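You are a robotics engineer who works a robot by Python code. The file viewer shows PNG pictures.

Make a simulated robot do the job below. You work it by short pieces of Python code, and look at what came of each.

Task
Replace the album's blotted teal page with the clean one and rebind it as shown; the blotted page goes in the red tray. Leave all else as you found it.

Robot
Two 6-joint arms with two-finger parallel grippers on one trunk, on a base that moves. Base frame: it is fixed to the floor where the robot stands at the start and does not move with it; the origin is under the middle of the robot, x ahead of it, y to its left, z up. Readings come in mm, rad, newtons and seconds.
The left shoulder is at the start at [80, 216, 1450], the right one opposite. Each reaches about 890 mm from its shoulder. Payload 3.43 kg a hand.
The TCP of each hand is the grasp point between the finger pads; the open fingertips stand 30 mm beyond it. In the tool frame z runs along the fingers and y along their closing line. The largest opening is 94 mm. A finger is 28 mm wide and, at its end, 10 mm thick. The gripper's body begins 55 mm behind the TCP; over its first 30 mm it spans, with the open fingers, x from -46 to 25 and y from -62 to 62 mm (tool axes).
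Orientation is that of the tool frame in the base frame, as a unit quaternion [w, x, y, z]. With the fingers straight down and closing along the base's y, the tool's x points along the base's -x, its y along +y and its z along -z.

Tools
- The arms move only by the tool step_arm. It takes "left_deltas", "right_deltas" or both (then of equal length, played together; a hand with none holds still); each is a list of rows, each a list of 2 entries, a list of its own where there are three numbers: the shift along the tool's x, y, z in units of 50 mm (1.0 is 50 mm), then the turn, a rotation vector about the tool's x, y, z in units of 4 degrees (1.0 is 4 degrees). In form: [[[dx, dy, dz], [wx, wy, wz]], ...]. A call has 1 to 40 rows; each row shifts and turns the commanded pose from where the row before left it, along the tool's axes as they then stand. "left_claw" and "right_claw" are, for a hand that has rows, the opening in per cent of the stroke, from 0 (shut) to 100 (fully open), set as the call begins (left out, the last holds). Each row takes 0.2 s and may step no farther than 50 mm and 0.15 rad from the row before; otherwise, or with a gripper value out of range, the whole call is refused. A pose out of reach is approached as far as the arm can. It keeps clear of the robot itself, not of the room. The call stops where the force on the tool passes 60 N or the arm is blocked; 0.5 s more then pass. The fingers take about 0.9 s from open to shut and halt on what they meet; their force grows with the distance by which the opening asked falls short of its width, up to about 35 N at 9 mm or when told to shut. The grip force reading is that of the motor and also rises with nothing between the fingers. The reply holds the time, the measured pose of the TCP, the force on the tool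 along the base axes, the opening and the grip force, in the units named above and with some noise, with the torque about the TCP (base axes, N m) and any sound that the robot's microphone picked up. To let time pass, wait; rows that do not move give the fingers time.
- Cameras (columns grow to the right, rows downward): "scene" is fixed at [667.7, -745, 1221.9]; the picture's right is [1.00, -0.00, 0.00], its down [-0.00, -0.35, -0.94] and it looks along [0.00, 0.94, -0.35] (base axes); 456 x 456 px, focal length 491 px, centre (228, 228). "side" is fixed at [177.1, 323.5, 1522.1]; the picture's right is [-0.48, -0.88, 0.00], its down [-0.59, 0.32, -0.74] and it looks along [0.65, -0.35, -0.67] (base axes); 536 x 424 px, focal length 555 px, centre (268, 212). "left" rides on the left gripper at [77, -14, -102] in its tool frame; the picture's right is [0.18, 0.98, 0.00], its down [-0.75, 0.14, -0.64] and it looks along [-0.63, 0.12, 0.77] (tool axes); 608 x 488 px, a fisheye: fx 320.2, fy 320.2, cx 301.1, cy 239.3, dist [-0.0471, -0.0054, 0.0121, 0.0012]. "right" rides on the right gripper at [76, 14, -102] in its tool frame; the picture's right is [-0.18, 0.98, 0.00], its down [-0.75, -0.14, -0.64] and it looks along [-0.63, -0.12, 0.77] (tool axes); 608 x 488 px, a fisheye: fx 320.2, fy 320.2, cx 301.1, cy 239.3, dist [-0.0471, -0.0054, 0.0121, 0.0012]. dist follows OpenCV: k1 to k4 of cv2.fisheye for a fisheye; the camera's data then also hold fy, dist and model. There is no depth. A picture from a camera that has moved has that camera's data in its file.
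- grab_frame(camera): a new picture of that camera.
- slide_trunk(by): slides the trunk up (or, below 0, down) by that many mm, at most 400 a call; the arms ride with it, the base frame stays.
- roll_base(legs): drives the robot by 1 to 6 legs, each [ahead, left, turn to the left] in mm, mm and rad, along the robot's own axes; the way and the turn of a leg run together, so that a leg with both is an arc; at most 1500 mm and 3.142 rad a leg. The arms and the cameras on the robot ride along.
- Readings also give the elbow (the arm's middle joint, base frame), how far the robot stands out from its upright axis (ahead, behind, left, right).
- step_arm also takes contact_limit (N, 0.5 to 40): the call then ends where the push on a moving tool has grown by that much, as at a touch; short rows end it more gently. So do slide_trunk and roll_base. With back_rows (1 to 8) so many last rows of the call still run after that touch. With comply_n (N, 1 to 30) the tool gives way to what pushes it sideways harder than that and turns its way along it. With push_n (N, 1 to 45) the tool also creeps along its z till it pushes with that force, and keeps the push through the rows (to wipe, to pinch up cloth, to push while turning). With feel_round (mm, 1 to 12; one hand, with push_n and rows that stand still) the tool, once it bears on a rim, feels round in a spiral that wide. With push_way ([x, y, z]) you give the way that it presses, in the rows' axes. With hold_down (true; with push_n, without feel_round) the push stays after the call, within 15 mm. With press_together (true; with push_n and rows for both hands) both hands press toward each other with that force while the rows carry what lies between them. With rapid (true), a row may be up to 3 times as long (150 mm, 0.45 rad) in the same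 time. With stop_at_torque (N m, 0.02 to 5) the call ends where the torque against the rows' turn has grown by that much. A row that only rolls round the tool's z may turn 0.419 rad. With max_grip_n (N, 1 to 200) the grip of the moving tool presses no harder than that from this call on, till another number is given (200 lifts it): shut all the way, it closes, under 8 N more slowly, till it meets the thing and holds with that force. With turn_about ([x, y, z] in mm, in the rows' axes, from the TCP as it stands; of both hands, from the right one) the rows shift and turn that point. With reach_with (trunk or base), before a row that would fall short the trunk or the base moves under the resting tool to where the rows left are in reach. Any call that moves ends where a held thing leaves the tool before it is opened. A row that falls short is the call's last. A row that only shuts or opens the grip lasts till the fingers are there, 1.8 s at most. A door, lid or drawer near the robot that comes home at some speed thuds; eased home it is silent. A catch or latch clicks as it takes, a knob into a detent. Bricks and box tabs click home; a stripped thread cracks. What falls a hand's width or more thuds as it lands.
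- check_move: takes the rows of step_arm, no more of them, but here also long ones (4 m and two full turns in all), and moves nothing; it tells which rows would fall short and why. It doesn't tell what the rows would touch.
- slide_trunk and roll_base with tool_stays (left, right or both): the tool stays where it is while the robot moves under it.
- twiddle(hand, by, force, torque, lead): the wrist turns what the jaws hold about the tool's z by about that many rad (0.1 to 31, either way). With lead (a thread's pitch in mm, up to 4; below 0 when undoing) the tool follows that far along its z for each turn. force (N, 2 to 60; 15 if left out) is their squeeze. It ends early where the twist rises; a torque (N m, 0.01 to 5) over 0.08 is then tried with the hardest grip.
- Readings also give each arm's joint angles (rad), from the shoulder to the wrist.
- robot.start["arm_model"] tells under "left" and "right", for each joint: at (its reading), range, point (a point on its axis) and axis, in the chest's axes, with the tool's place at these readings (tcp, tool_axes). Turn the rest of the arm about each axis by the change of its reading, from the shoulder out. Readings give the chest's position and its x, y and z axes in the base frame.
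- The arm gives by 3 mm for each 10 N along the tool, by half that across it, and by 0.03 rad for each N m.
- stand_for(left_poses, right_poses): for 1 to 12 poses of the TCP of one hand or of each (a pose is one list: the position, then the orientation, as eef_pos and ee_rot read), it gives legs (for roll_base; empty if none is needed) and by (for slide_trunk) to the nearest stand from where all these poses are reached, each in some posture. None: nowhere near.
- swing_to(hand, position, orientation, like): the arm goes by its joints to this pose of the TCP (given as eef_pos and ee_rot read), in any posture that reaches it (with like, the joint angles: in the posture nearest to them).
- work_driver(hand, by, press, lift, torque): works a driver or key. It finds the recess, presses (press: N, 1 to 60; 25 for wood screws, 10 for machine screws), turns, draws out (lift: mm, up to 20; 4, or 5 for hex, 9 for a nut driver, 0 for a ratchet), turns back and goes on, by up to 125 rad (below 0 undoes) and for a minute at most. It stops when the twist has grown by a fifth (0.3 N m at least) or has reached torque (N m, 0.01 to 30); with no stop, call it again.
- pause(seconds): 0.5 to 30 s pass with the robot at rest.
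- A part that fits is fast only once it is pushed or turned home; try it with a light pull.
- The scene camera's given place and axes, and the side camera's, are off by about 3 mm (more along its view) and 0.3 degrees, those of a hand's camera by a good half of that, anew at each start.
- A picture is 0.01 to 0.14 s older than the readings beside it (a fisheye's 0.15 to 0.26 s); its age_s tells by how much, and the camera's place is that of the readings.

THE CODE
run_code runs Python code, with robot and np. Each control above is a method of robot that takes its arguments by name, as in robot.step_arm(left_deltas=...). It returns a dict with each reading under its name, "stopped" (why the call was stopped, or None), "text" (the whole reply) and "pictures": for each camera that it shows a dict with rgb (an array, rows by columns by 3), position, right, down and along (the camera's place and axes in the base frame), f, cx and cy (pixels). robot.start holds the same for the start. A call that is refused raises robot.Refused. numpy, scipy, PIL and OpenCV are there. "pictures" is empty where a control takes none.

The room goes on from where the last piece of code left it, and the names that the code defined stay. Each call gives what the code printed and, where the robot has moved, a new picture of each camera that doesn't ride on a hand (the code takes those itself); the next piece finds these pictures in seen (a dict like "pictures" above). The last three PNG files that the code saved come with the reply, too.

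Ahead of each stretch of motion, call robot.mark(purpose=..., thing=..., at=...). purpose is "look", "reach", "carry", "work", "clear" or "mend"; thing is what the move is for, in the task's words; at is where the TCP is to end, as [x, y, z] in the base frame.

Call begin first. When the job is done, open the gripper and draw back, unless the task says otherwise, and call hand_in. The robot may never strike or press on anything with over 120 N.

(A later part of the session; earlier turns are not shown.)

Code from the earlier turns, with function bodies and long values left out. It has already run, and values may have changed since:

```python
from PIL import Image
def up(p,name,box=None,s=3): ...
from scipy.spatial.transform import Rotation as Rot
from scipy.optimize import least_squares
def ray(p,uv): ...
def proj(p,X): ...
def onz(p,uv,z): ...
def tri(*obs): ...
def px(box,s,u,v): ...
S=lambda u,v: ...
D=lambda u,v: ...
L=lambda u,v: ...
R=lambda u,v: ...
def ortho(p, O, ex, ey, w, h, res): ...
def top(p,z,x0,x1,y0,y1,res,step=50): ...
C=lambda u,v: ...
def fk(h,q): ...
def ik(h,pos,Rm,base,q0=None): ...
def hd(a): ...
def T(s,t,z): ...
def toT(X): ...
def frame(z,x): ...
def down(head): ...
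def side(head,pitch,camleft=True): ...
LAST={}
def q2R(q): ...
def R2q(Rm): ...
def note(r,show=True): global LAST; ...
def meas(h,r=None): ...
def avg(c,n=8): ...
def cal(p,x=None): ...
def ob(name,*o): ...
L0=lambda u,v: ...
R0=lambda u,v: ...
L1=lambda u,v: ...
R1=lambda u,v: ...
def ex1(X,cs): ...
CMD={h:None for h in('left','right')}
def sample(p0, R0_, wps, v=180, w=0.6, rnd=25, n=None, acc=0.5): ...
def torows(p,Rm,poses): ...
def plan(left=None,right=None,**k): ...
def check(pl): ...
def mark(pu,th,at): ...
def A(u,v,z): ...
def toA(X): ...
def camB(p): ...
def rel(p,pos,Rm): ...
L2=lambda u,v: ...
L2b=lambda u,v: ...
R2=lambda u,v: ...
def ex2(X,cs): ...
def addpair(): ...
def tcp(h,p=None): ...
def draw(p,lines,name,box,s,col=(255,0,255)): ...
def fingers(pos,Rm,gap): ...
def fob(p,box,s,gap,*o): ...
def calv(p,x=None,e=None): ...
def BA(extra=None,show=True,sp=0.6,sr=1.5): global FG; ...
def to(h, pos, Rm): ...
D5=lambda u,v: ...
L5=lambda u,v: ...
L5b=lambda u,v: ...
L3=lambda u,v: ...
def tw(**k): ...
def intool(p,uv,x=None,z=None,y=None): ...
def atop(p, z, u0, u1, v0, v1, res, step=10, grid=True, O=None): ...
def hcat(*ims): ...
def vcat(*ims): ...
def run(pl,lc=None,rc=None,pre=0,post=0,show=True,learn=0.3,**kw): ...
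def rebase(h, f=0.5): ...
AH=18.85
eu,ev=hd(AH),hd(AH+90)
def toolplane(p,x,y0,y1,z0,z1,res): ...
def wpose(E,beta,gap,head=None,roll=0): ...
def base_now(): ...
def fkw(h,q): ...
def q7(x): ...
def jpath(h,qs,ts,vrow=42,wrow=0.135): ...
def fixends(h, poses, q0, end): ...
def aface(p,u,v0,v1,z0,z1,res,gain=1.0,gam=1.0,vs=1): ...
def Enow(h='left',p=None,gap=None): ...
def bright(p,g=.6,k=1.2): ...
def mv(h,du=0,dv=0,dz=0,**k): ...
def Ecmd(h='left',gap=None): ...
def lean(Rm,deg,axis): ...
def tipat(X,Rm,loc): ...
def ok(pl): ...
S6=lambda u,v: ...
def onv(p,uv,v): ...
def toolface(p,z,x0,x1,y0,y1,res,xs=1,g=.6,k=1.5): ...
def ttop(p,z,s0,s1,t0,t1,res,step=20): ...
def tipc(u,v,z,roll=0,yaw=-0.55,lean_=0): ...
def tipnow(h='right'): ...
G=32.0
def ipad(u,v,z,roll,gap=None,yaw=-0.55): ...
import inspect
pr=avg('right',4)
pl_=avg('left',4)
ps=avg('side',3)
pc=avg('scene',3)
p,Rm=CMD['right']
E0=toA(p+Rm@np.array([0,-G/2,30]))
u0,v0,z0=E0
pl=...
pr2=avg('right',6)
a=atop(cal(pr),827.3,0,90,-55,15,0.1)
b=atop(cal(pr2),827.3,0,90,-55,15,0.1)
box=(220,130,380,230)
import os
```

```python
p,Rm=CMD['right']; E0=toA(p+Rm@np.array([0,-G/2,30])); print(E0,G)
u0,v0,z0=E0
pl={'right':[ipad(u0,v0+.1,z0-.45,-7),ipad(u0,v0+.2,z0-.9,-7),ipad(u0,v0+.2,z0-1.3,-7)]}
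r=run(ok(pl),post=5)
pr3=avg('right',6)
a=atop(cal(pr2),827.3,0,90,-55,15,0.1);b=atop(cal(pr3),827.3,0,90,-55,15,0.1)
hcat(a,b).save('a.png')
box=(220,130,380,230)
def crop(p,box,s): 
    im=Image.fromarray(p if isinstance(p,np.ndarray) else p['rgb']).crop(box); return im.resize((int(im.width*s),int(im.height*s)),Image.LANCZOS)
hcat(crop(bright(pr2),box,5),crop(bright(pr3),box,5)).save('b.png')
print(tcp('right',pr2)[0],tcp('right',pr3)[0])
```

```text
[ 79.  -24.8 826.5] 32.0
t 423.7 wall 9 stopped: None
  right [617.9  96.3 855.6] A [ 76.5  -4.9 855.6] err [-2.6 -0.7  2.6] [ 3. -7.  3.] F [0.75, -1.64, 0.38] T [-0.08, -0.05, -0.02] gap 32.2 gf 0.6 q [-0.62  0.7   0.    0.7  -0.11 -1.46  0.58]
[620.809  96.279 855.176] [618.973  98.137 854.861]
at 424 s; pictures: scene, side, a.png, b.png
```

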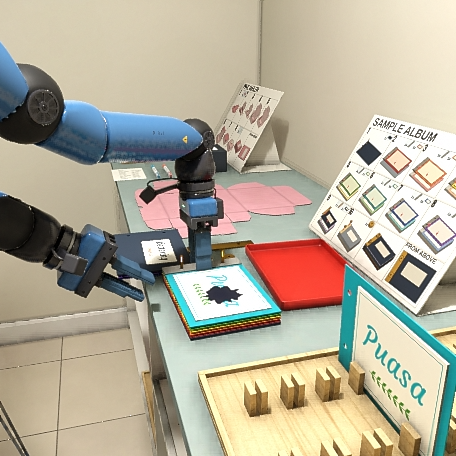

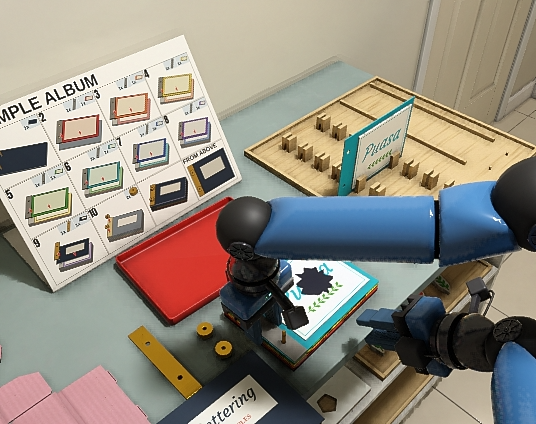

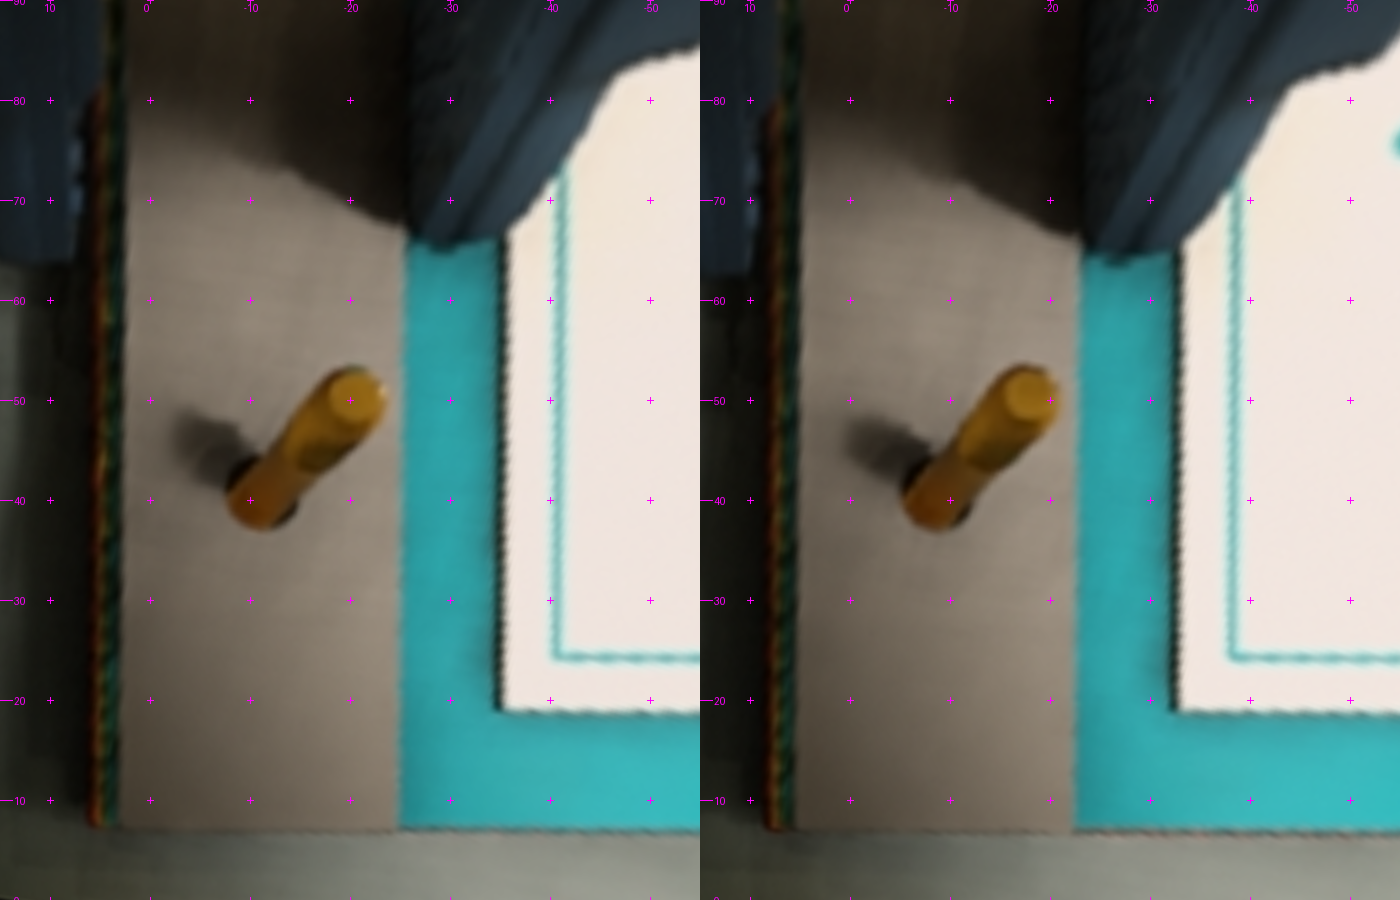

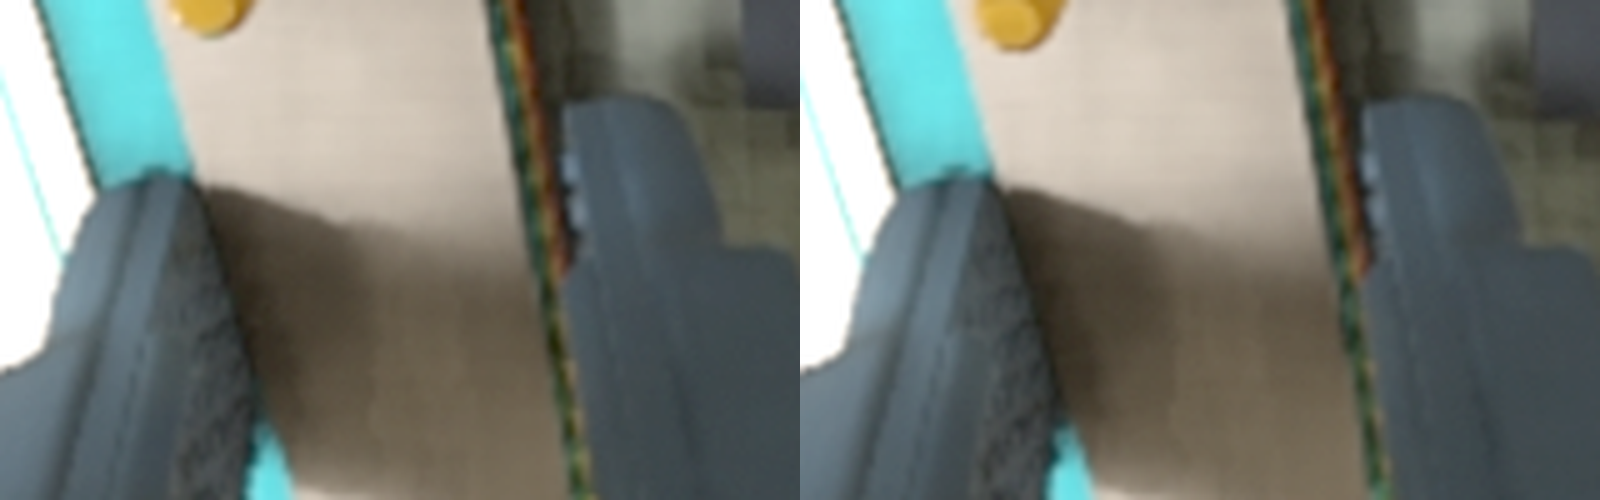

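```python
import cv2
def relpose(p1,p2,z,poly,excl=(),dbg=None):
    c1=cal(p1); g1=cv2.cvtColor(p1['rgb'],cv2.COLOR_RGB2GRAY); g2=cv2.cvtColor(p2['rgb'],cv2.COLOR_RGB2GRAY)
    m=np.zeros_like(g1); pts=[]
    for a,b in zip(poly,list(poly[1:])+[poly[0]]):
        for f in np.linspace(0,1,20): pts.append(proj(c1,a*(1-f)+b*f))
    cv2.fillPoly(m,[np.array(pts).round().astype(np.int32)],255)
    for e in excl: cv2.fillPoly(m,[np.array(e,np.int32)],0)
    f=cv2.goodFeaturesToTrack(g1,150,0.02,4,mask=m)
    f2,st,er=cv2.calcOpticalFlowPyrLK(g1,g2,f,None,winSize=(11,11),maxLevel=2,criteria=(3,50,0.001))
    f=f[st[:,0]==1,0];f2=f2[st[:,0]==1,0]
    X=np.array([onz(c1,uv,z) for uv in f])
    def cam(x):
        q=dict(c1); R_=Rot.from_rotvec(x[3:]/1000).as_matrix(); q['position']=c1['position']+x[:3]
        for k in('right','down','along'): q[k]=R_@c1[k]
        return q
    r=least_squares(lambda x:np.concatenate([proj(cam(x),Xi)-uv for Xi,uv in zip(X,f2)]),np.zeros(6),loss='soft_l1',f_scale=.1)
    x=r.x; pos,Rm=tcp(p1['cam'],p1); tip=pos+Rm@[0,0,30]
    d=x[:3]+Rot.from_rotvec(x[3:]/1000).as_matrix()@(tip-c1['position'])-(tip-c1['position'])
    if dbg:
        im=p1['rgb'].copy()
        for uv in f: cv2.circle(im,tuple(int(a) for a in uv),2,(255,0,255))
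        Image.fromarray(im).save(dbg)
    return np.round([d@eu,d@ev,d[2]],2),np.round([x[3:]@eu,x[3:]@ev,x[5]],1),len(f),np.round(np.median(np.abs(r.fun)),3)
ALB=[A(3,5,827.3),A(150,5,827.3),A(150,-205,827.3),A(3,-205,827.3)]
EX=[[(225,155),(280,155),(290,310),(170,310),(200,195)],[(325,140),(380,140),(430,300),(330,300)],[(0,285),(608,255),(608,488),(0,488)],[(255,90),(300,90),(300,145),(255,145)],[(295,240),(330,240),(330,300),(295,300)]]
print(relpose(pr,pr2,827.3,ALB,EX,'a.png'));print(relpose(pr2,pr3,827.3,ALB,EX))
```

```text
(array([0.25, 2.66, 0.05]), array([-1.2,  0.7,  0.9]), 105, np.float64(0.113))
(array([-0.96,  0.07,  0.05]), array([ 1.7,  2.4, -1.2]), 116, np.float64(0.128))
at 424 s; pictures: a.png
```

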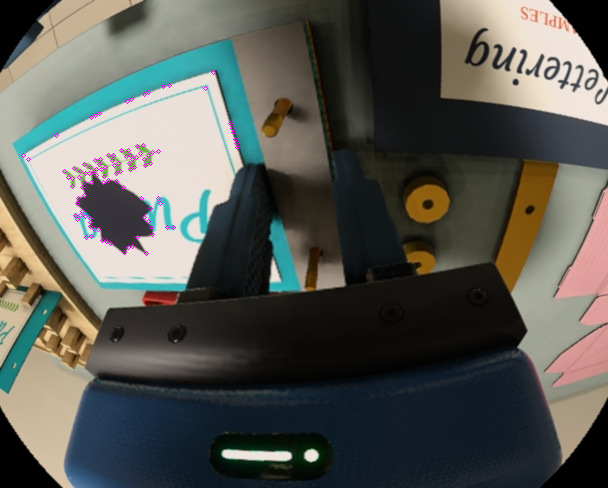

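```python
p,Rm=CMD['right']; E0=toA(p+Rm@np.array([0,-G/2,30])); print(E0,G)
u0,v0,z0=E0
pl={'right':[ipad(u0,v0,z0-.5,-7),ipad(u0,v0,z0-1.,-7),ipad(u0,v0,z0-1.5,-7)]}
r=run(ok(pl),post=5)
pr4=avg('right',6)
print(relpose(pr3,pr4,827.3,ALB,EX),relpose(pr,pr4,827.3,ALB,EX))
hcat(crop(bright(pr3),box,5),crop(bright(pr4),box,5)).save('b.png')
```

```text
[ 79.  -24.6 825.2] 32.0
t 425.4 wall 6 stopped: None
  right [619.7  97.5 854.4] A [ 78.6  -4.3 854.4] err [-0.8  0.5  2.9] [ 1. -7.  3.] F [-0.07, -2.13, 1.54] T [-0.09, 0.01, -0.02] gap 32.2 gf 1.0 q [-0.61  0.71  0.    0.67 -0.11 -1.45  0.58]
(array([ 0.8 ,  0.08, -1.3 ]), array([-0.6,  0.3,  0.4]), 98, np.float64(0.056)) (array([-0.06,  2.68, -1.25]), array([0.1, 1. , 2. ]), 105, np.float64(0.146))
at 425 s; pictures: scene, side, b.png
```

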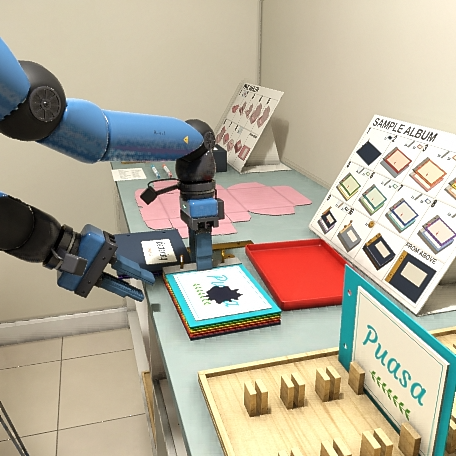

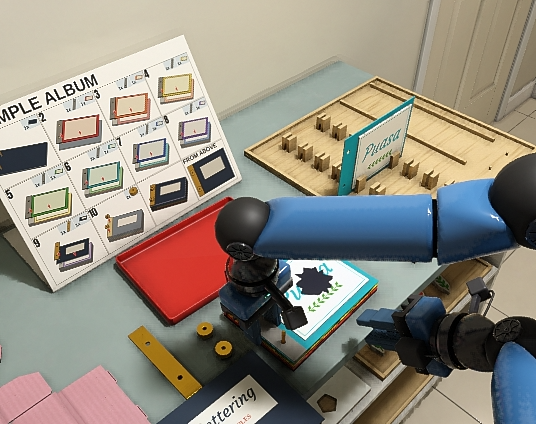

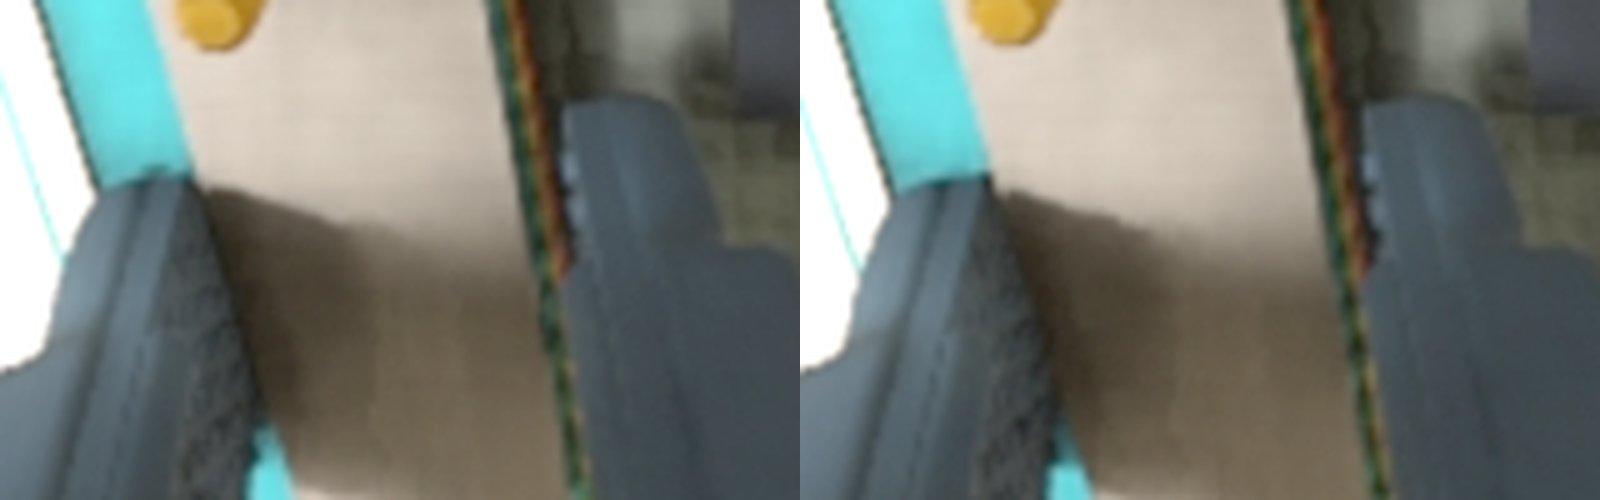

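```python
p,Rm=CMD['right']; E0=toA(p+Rm@np.array([0,-G/2,30])); print(E0,G)
u0,v0,z0=E0
N=7
pl={'right':[ipad(u0,v0-0.9*(i+1)/N,z0+0.2*(i+1)/N,-7+7.7*(i+1)/N) for i in range(N)]}
mark('reach','spacer on the blotted teal page',pl['right'][-1][0])
r=run(ok(pl),post=4)
pr5=avg('right',6)
print(relpose(pr4,pr5,827.3,ALB,EX))
hcat(crop(bright(pr4),box,5),crop(bright(pr5),box,5)).save('b.png')
pl5=avg('left',4); crop(bright(pl5),(150,140,310,280),7).save('l.png')
```

```text
[ 79.  -24.6 823.7] 32.0
t 427.7 wall 12 stopped: None
  right [622.9  93.1 856.2] A [ 80.2  -9.5 856.2] err [0.9 0.7 2.1] [ 0. -2.  2.] F [-0.1, 0.36, 1.53] T [0.0, 0.0, 0.0] gap 31.2 gf 0.0 q [-0.56  0.63  0.    0.84  0.01 -1.46  0.52]
(array([-0.4 ,  0.24,  2.08]), array([133. ,   6.7,   0.7]), 116, np.float64(0.297))
at 428 s; pictures: scene, side, b.png, l.png
```

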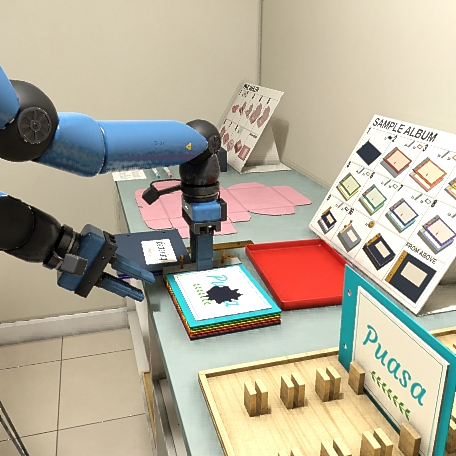

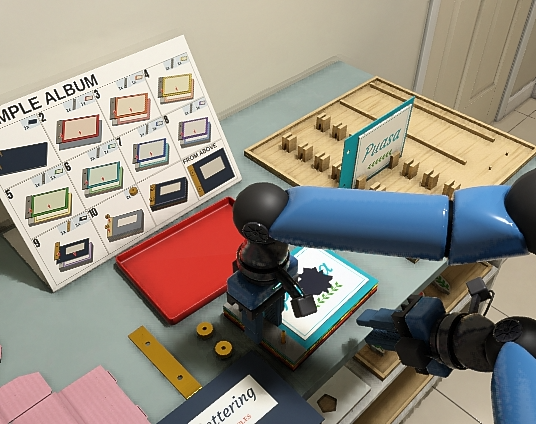

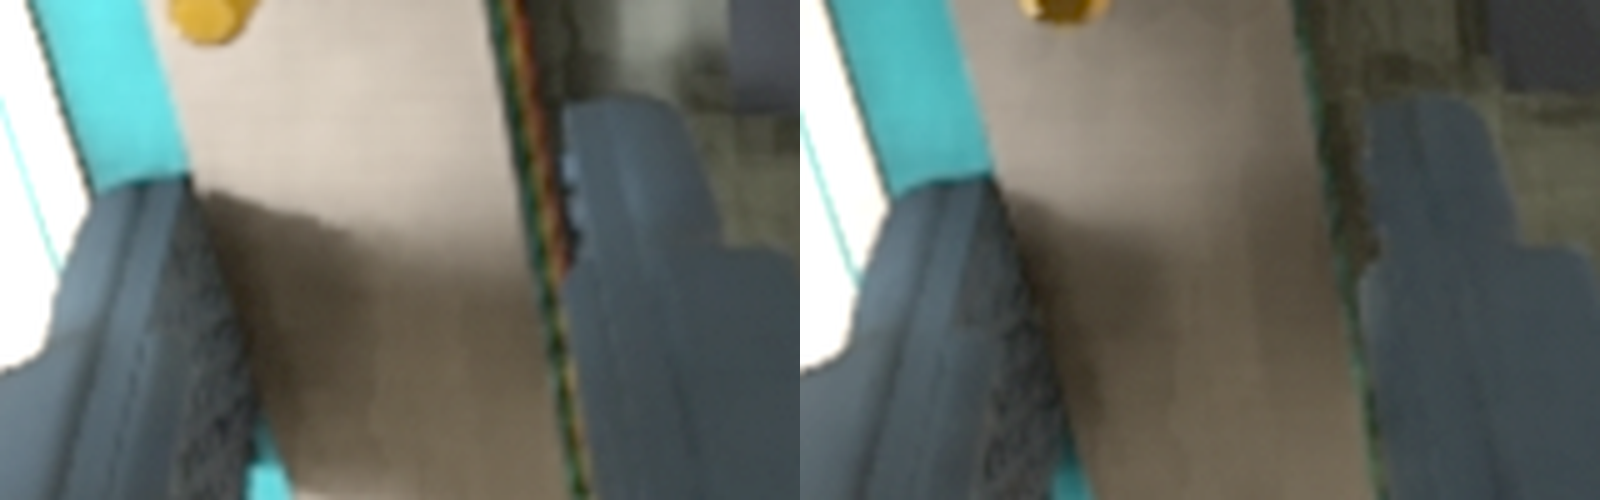

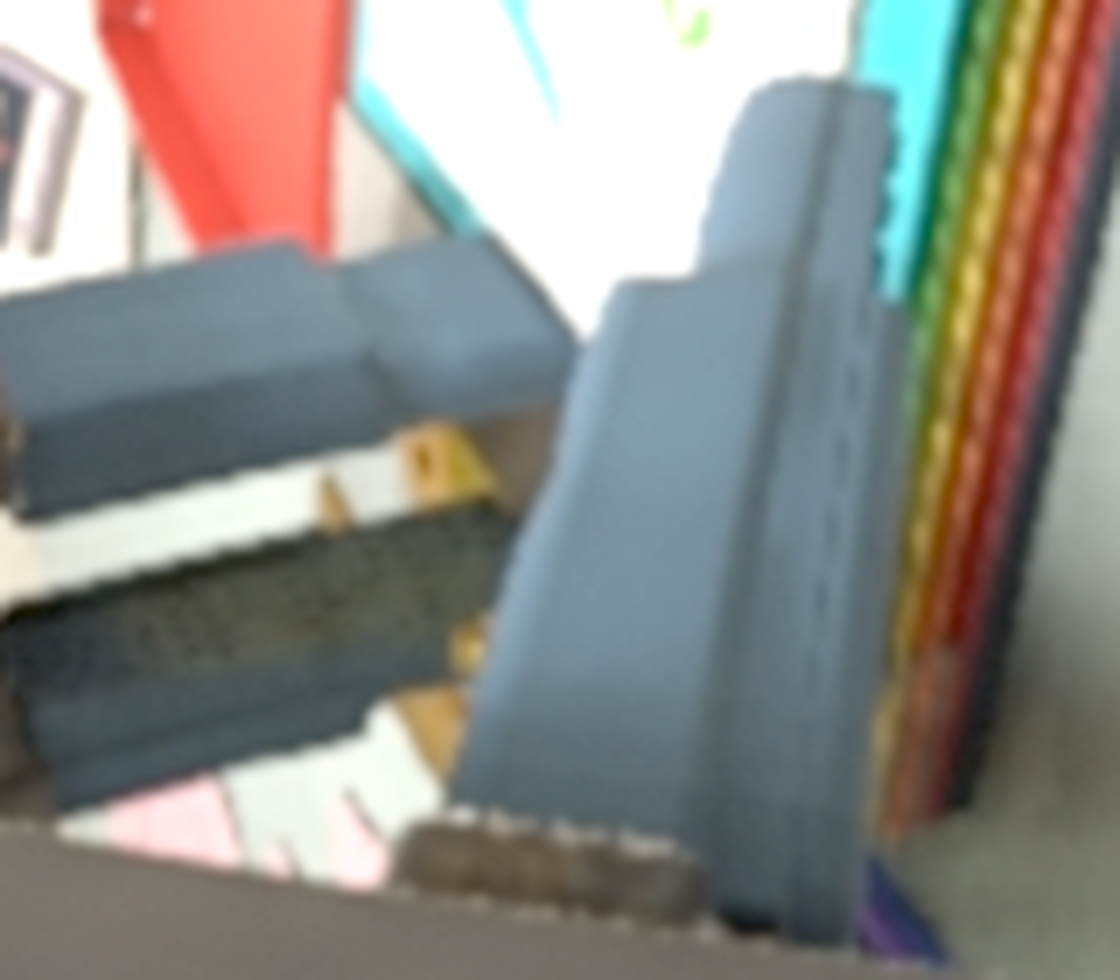

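```python
pl={'right':[mv('right',0,0,0),mv('right',0,-1.0,0),mv('right',0,-1.7,0.1),mv('right',0,-1.7,0.1)]}
r=run(ok(pl),rc=18,post=4,max_grip_n=22)
pr6=avg('right',4)
print(relpose(pr5,pr6,827.3,ALB,EX))
hcat(crop(bright(pr5),box,5),crop(bright(pr6),box,5)).save('b.png')
a=atop(cal(pr5),827.3,0,130,-55,15,0.13);b=atop(cal(pr6),827.3,0,130,-55,15,0.13)
hcat(a,b).save('a.png')
```

```text
t 429.9 wall 10 stopped: None
  right [622.2  93.2 854.8] A [ 79.5  -9.2 854.8] err [-0.4  2.4  0.6] [ 5. -3.  2.] F [-0.27, 1.65, 3.0] T [-0.06, 0.01, 0.01] gap 27.2 gf 19.0 q [-0.56  0.62  0.    0.85  0.01 -1.46  0.51]
(array([-0.1 , -2.25,  0.06]), array([ 6.4, -2.2, -1.6]), 105, np.float64(0.058))
at 430 s; pictures: scene, side, b.png, a.png
```

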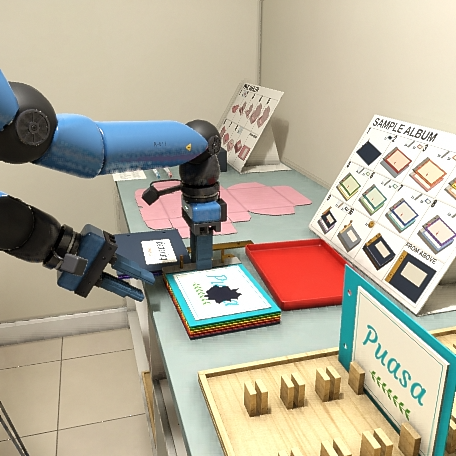

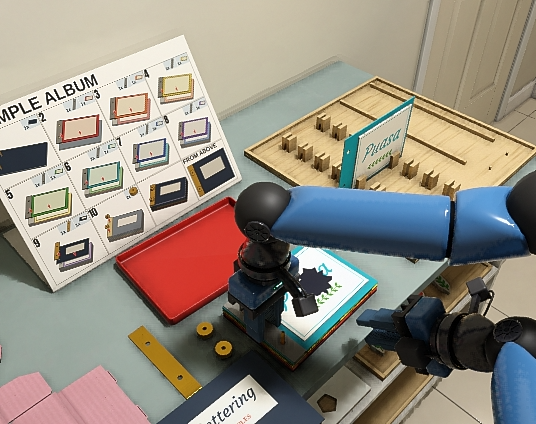

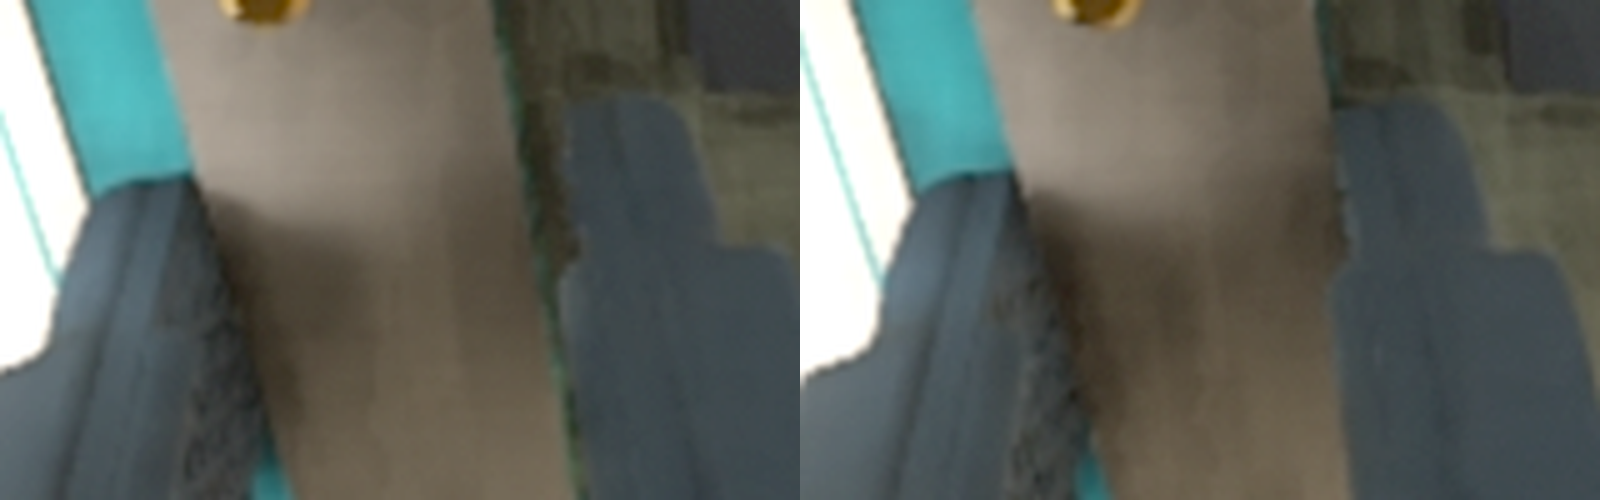

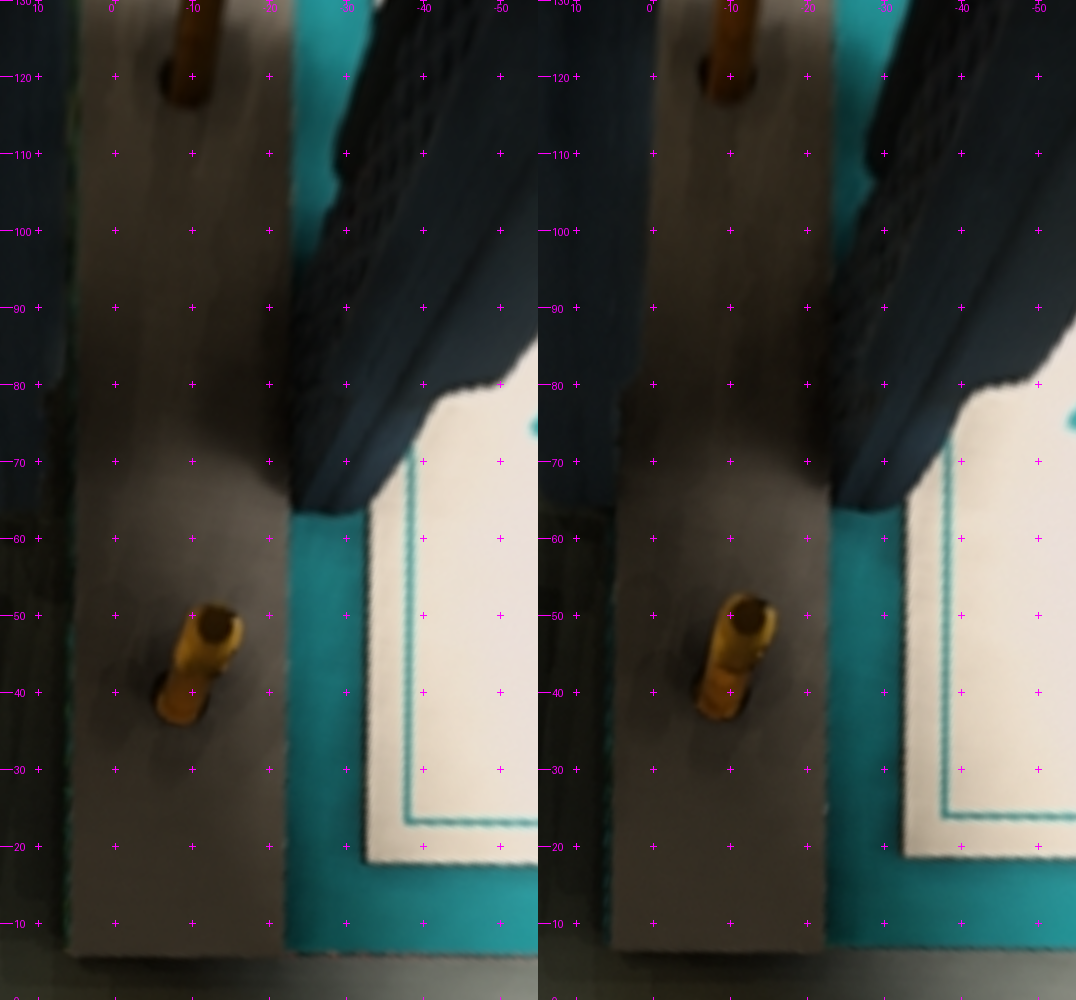

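```python
SP_CMD=CMD['right']; SP_PIC=pr6
mark('carry','spacer on the blotted teal page',mv('right',0,0.7,10)[0])
pl={'right':[mv('right',0,0.5,0.8),mv('right',0,0.8,2),mv('right',0,0.8,4),mv('right',0,0.8,6.5),mv('right',0,0.8,9),mv('right',0,0.8,11)]}
r=run(ok(pl),post=3)
pr7=avg('right',3)
print(relpose(pr6,pr7,827.3,[A(3,-36,827.3),A(150,-36,827.3),A(150,-205,827.3),A(3,-205,827.3)],EX))
box2=(220,20,400,300)
hcat(crop(bright(pr6),box2,3.5),crop(bright(pr7),box2,3.5)).save('b.png')
```

```text
t 431.8 wall 5 stopped: None
  right [621.7  92.2 866.3] A [ 78.8 -10.  866.3] err [-0.6  0.6  1.1] [ 5. -3.  2.] F [0.31, -0.25, -0.07] T [0.02, 0.04, -0.02] gap 26.9 gf 19.8 q [-0.56  0.61  0.    0.91  0.01 -1.51  0.51]
(array([ 0.58, -0.78, 10.44]), array([-5.7, -1.6, -2.4]), 101, np.float64(0.149))
at 432 s; pictures: scene, side, b.png
```

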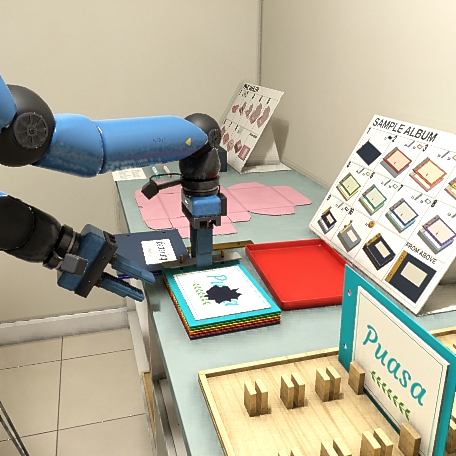

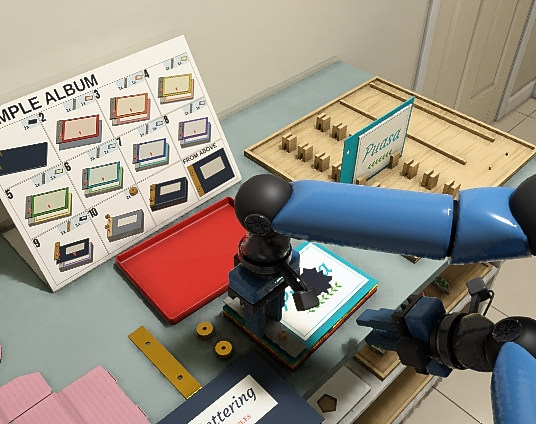

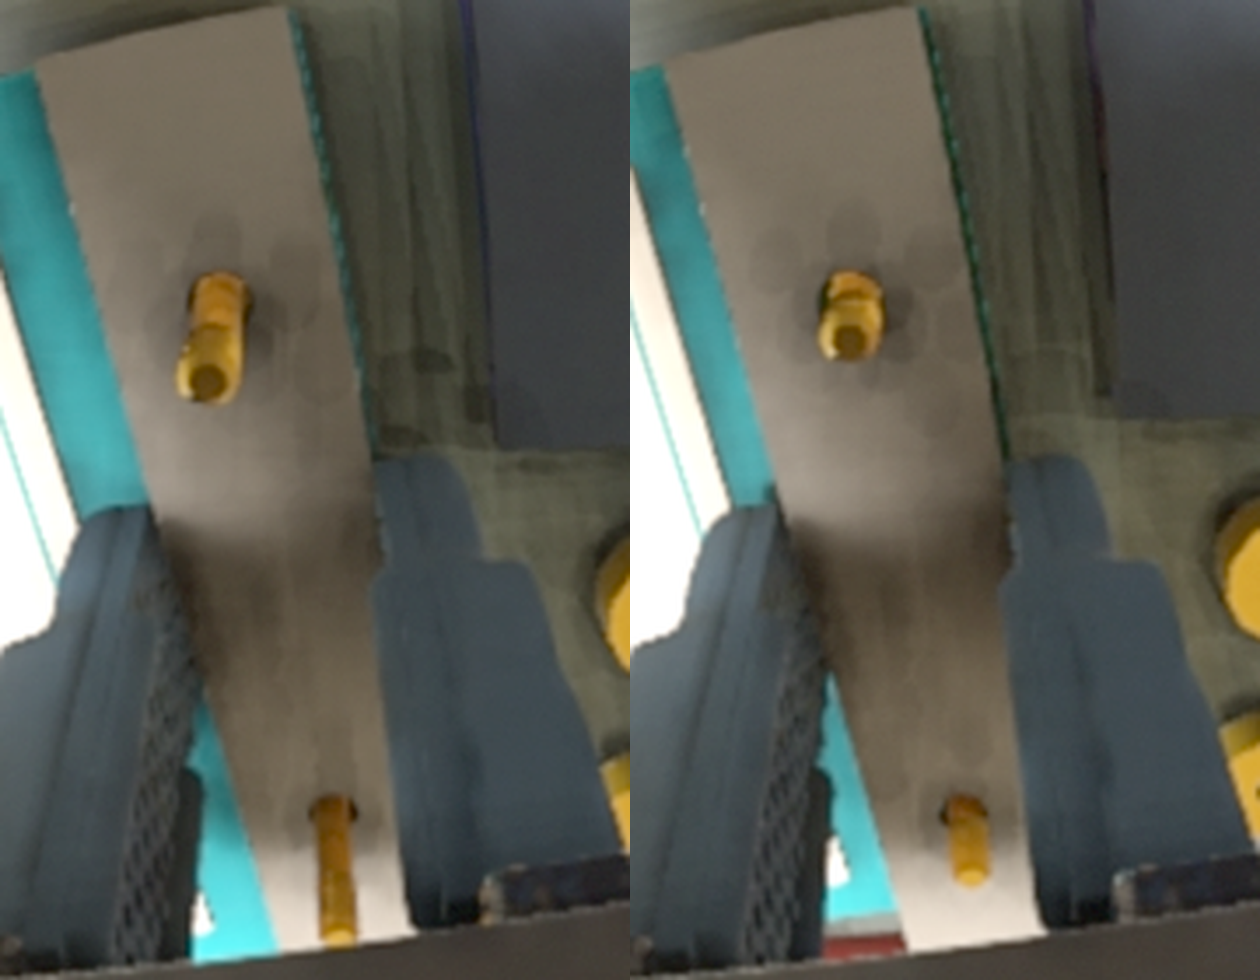

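```python
p0,R0=CMD['right']; print(toA(p0))
Rsp=down(AH-0.55)
tg=A(90,-253,836)
mark('carry','spacer, to the table beside the album',A(90,-253,830.5))
pl={'right':[mv('right',0,0,3),mv('right',0,0,7),mv('right',0,0,11.5),mv('right',0,0,16),mv('right',0,0,21),mv('right',0,0,26)]}
c=CMD['right']; CMD['right']=pl['right'][-1]
pl2=plan(right=[(A(80,-20,902),R0),(A(90,-250,900),Rsp),(A(90,-253,838),Rsp)],v=25,rnd=25)
CMD['right']=c
pl={'right':pl['right']+pl2['right']}; print(len(pl['right']),[toA(p).round(0).tolist() for p,_ in pl['right']])
check(pl)
```

```text
[ 79.2 -10.8 865.2]
70 [[79.0, -11.0, 868.0], [79.0, -11.0, 872.0], [79.0, -11.0, 877.0], [79.0, -11.0, 881.0], [79.0, -11.0, 886.0], [79.0, -11.0, 891.0], [79.0, -11.0, 892.0], [79.0, -13.0, 894.0], [80.0, -17.0, 898.0], [80.0, -20.0, 900.0], [80.0, -25.0, 902.0], [80.0, -30.0, 902.0], [81.0, -35.0, 902.0], [81.0, -40.0, 902.0], [81.0, -45.0, 902.0], [81.0, -50.0, 902.0], [82.0, -54.0, 902.0], [82.0, -60.0, 902.0], [82.0, -64.0, 902.0], [82.0, -69.0, 902.0], [82.0, -74.0, 902.0], [83.0, -79.0, 902.0], [83.0, -84.0, 901.0], [83.0, -89.0, 901.0], [83.0, -94.0, 901.0], [83.0, -99.0, 901.0], [84.0, -104.0, 901.0], [84.0, -109.0, 901.0], [84.0, -114.0, 901.0], [84.0, -119.0, 901.0], [84.0, -124.0, 901.0], [85.0, -129.0, 901.0], [85.0, -134.0, 901.0], [85.0, -139.0, 901.0], [85.0, -144.0, 901.0], [86.0, -149.0, 901.0], [86.0, -154.0, 901.0], [86.0, -159.0, 901.0], [86.0, -164.0, 901.0], [86.0, -169.0, 901.0], [87.0, -174.0, 901.0], [87.0, -179.0, 901.0], [87.0, -184.0, 901.0], [87.0, -189.0, 900.0], [88.0, -194.0, 900.0], [88.0, -199.0, 900.0], [88.0, -204.0, 900.0], [88.0, -209.0, 900.0], [88.0, -214.0, 900.0], [89.0, -219.0, 900.0], [89.0, -224.0, 900.0], [89.0, -228.0, 900.0], [89.0, -233.0, 899.0], [89.0, -237.0, 898.0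], [90.0, -240.0, 897.0], [90.0, -243.0, 895.0], [90.0, -246.0, 892.0], [90.0, -248.0, 889.0], [90.0, -249.0, 885.0], [90.0, -250.0, 881.0], [90.0, -251.0, 877.0], [90.0, -251.0, 872.0], [90.0, -252.0, 867.0], [90.0, -252.0, 862.0], [90.0, -252.0, 857.0], [90.0, -252.0, 852.0], [90.0, -253.0, 847.0], [90.0, -253.0, 842.0], [90.0, -253.0, 839.0], [90.0, -253.0, 838.0]]
Traceback (most recent call last):
  File "code83", line 10, in <module>
    check(pl)
    ~~~~~^^^^
  File "code11", line 32, in check
    r=robot.check_move(**{h+'_deltas':torows(*CMD[h],pl[h]) for h in pl}); print(r['text'])
Refused: the rows must be a list of 1 to 40 entries
at 432 s; pictures: none, as the robot has not moved
```

```python
pl={'right':[mv('right',0,0,3),mv('right',0,0,7),mv('right',0,0,11.5),mv('right',0,0,16),mv('right',0,0,21),mv('right',0,0,26)]}
c=CMD['right']; CMD['right']=pl['right'][-1]
pl2=plan(right=[(A(80,-20,902),R0),(A(90,-250,900),Rsp),(A(90,-253,837),Rsp)],v=120,rnd=25)
CMD['right']=c
pl={'right':pl['right']+pl2['right']}; print(len(pl['right']),[toA(p).round(0).tolist() for p,_ in pl['right']])
r=run(ok(pl))
pr8=avg('right',3); Image.fromarray(bright(pr8)).resize((1216,976),Image.LANCZOS).save('r.png')
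```

```text
22 [[79.0, -11.0, 868.0], [79.0, -11.0, 872.0], [79.0, -11.0, 877.0], [79.0, -11.0, 881.0], [79.0, -11.0, 886.0], [79.0, -11.0, 891.0], [79.0, -14.0, 895.0], [80.0, -24.0, 902.0], [81.0, -46.0, 902.0], [82.0, -69.0, 902.0], [83.0, -92.0, 901.0], [84.0, -114.0, 901.0], [85.0, -137.0, 901.0], [86.0, -159.0, 901.0], [87.0, -182.0, 901.0], [88.0, -205.0, 900.0], [89.0, -227.0, 900.0], [90.0, -244.0, 894.0], [90.0, -251.0, 878.0], [90.0, -252.0, 855.0], [90.0, -253.0, 842.0], [90.0, -253.0, 837.0]]
t 436.7 wall 7 stopped: None
  right [ 710.  -133.1  837.5] A [  89.5 -251.7  837.5] err [-0.9  1.   0.5] [ 3. -4.  0.] F [0.3, 0.0, 0.2] T [0.02, -0.01, -0.01] gap 26.9 gf 18.7 q [-0.12  0.41  0.    1.15  0.   -1.56  0.07]
at 437 s; pictures: scene, side, r.png
```

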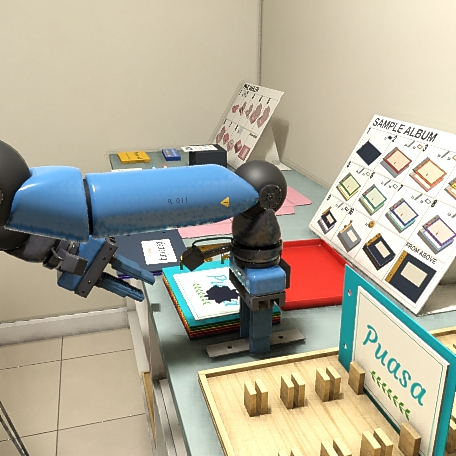

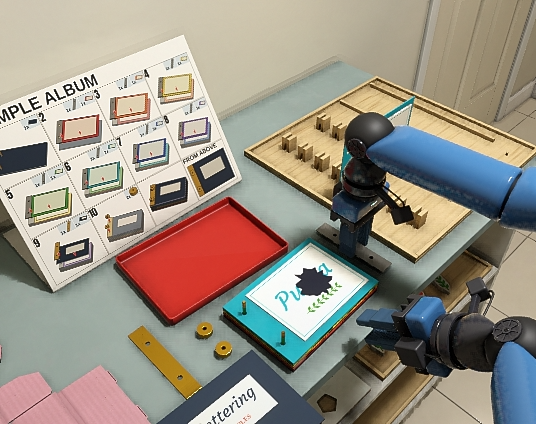

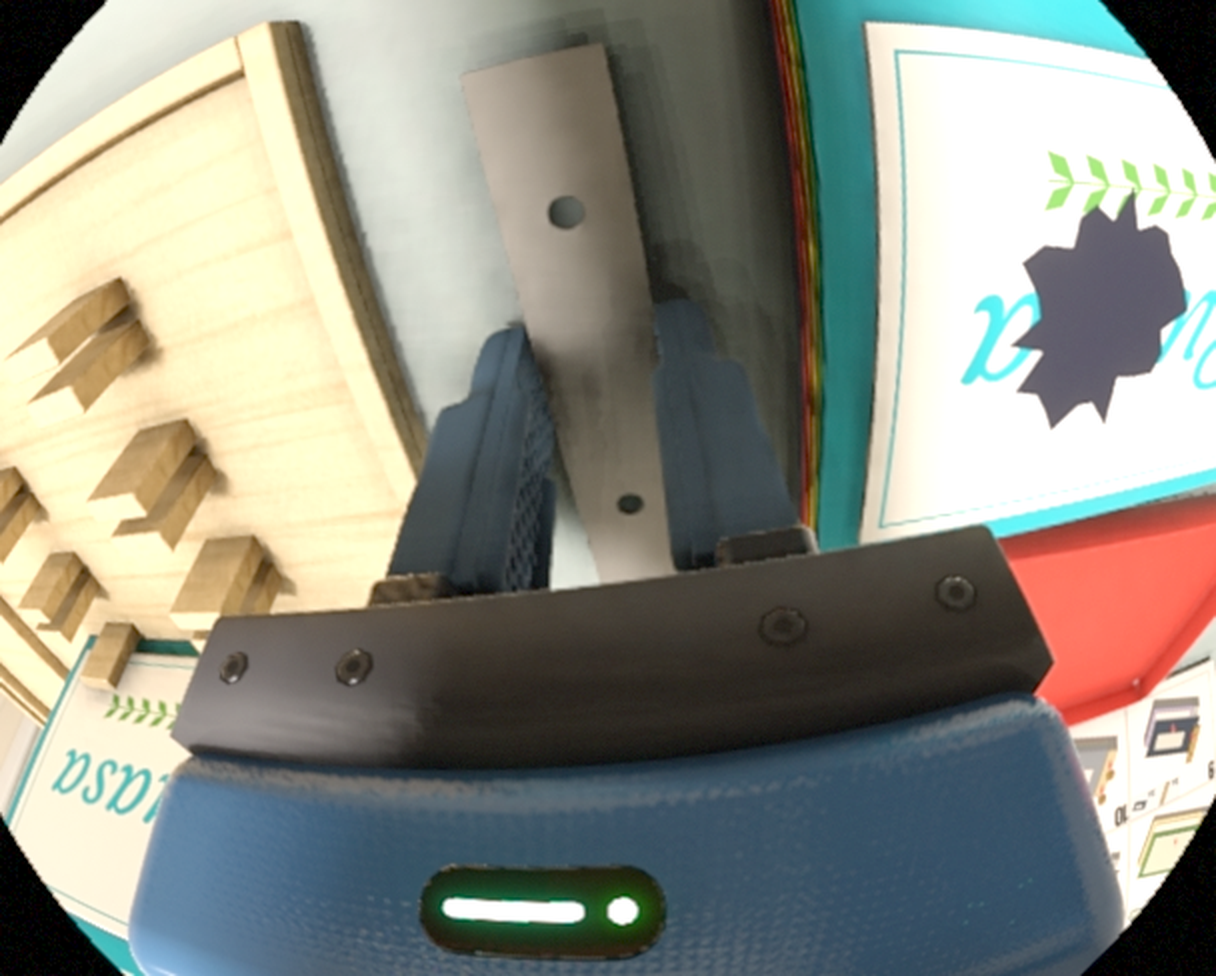

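```python
pl={'right':[mv('right',0,0,-d) for d in (2.5,4.5,5.7,6.7,7.7,8.5,9.2,9.9)]}
r=run(ok(pl),contact_limit=2.0)
r=note(robot.pause(seconds=0.5),False); print(r['right_eef_pos'],r.get('right_mean force'),toA(CMD['right'][0]))
pr9=avg('right',3); hcat(crop(bright(pr8),box2,3.5),crop(bright(pr9),box2,3.5)).save('b.png')
```

```text
t 438.3 wall 3 stopped: stopped in row 6 (right hand): the force on the tool changed by as much as was asked; the commanded pose now lies on the row's line, as far along as the tool got
  right [ 710.9 -133.6  829.1] A [  90.2 -252.5  829.1] err [0.  0.5 0. ] [ 2. -2.  0.] F [1.1, 0.3, 0.9] T [-0.01, 0.08, -0.01] gap 26.9 gf 19.4 q [-0.11  0.42  0.    1.11  0.   -1.53  0.06]
[709.8, -133.0, 830.1] [0.4, -0.07, 1.03] [  90.  -253.   829.1]
at 439 s; pictures: scene, side, b.png
```

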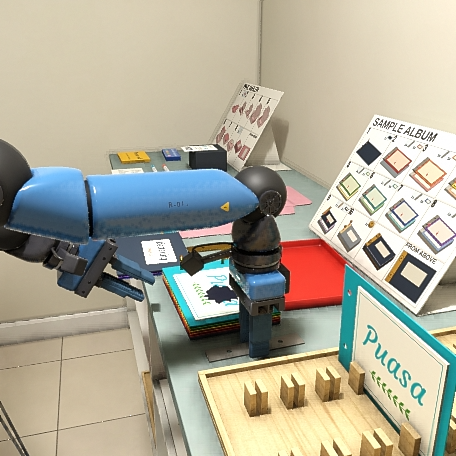

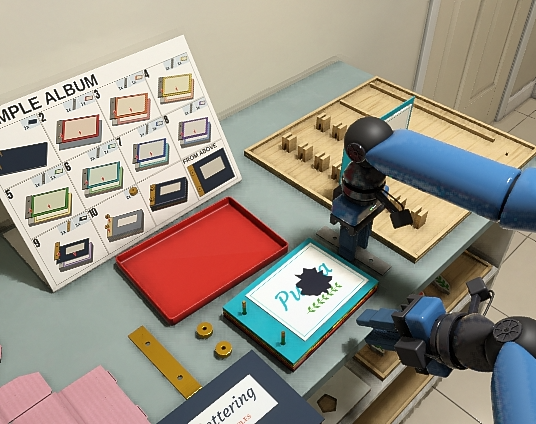

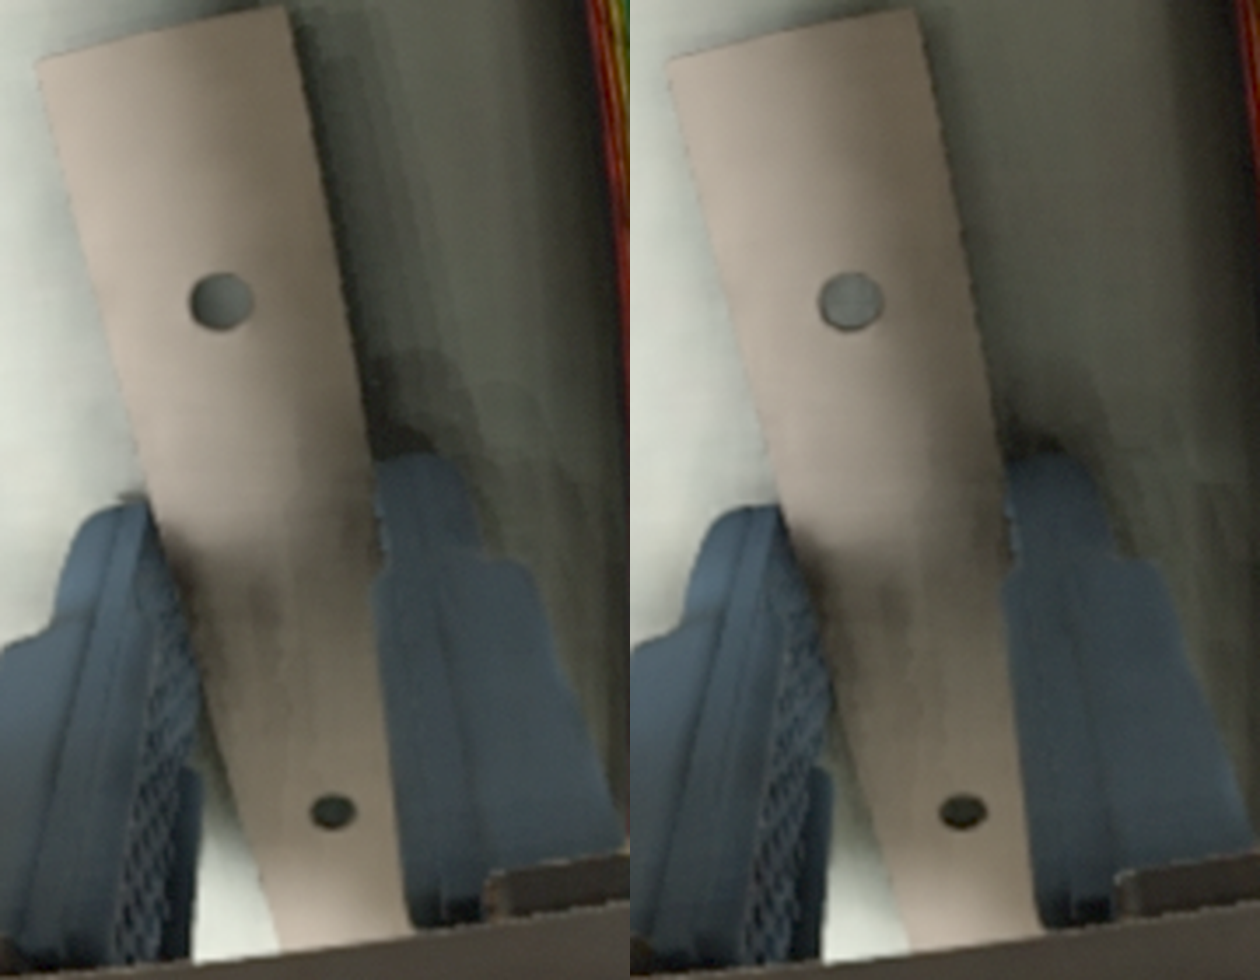

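```python
SPT_CMD=CMD['right']; SPT_PIC=pr9
mark('clear','spacer',A(90,-253,935))
r=run({'right':[CMD['right']]*2+[mv('right',0,0,1.5)]},rc=38)
GAP=22
print(toA(Ecmd()))
tl=wpose(A(-3,-104,822.3),35,22,head=AH-0.5)
mark('reach','blotted teal page',tl[0])
pl=plan(left=[tl],right=[(A(90,-253,935),Rsp)],v=110)
r=run(ok(pl),post=1)
pl6=avg('left',6); pr10=avg('right',6)
Image.fromarray(bright(pr10,.7,1.1)).resize((1216,976),Image.LANCZOS).save('r.png')
Image.fromarray(pl6['rgb']).resize((1216,976),Image.LANCZOS).save('l.png')
print(toA(Enow('left',pl6)))
```

```text
t 440.1 wall 3 stopped: None
  right [ 709.9 -132.4  830.7] A [  89.7 -251.   830.7] err [-1.   1.7  0.1] [ 2. -2.  0.] F [0.0, -0.1, 0.9] T [0.0, 0.01, 0.0] gap 37.9 gf 0.0 q [-0.12  0.42  0.    1.12  0.   -1.54  0.07]
[ -45. -104.  835.]
t 442.1 wall 3 stopped: None
  left [556.8 -27.8 851.2] A [ -21.4 -102.6  851.2] err [-0.7  1.1  2.5] [0. 3. 2.] F [1.9, 0.7, -0.5] T [-0.01, 0.02, 0.03] gap 22.2 gf 0.1 q [-0.86 -0.09  0.    1.57  2.25  0.98 -0.33]
  right [ 710.5 -133.8  937.6] A [  89.8 -252.6  937.6] err [-0.4  0.3  2.6] [ 2. -2.  0.] F [-0.1, -0.1, 0.0] T [0.0, 0.0, -0.02] gap 37.9 gf 0.0 q [-0.12  0.42  0.    1.44  0.   -1.86  0.07]
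[  -2.6 -103.3  824. ]
at 442 s; pictures: scene, side, r.png, l.png
```

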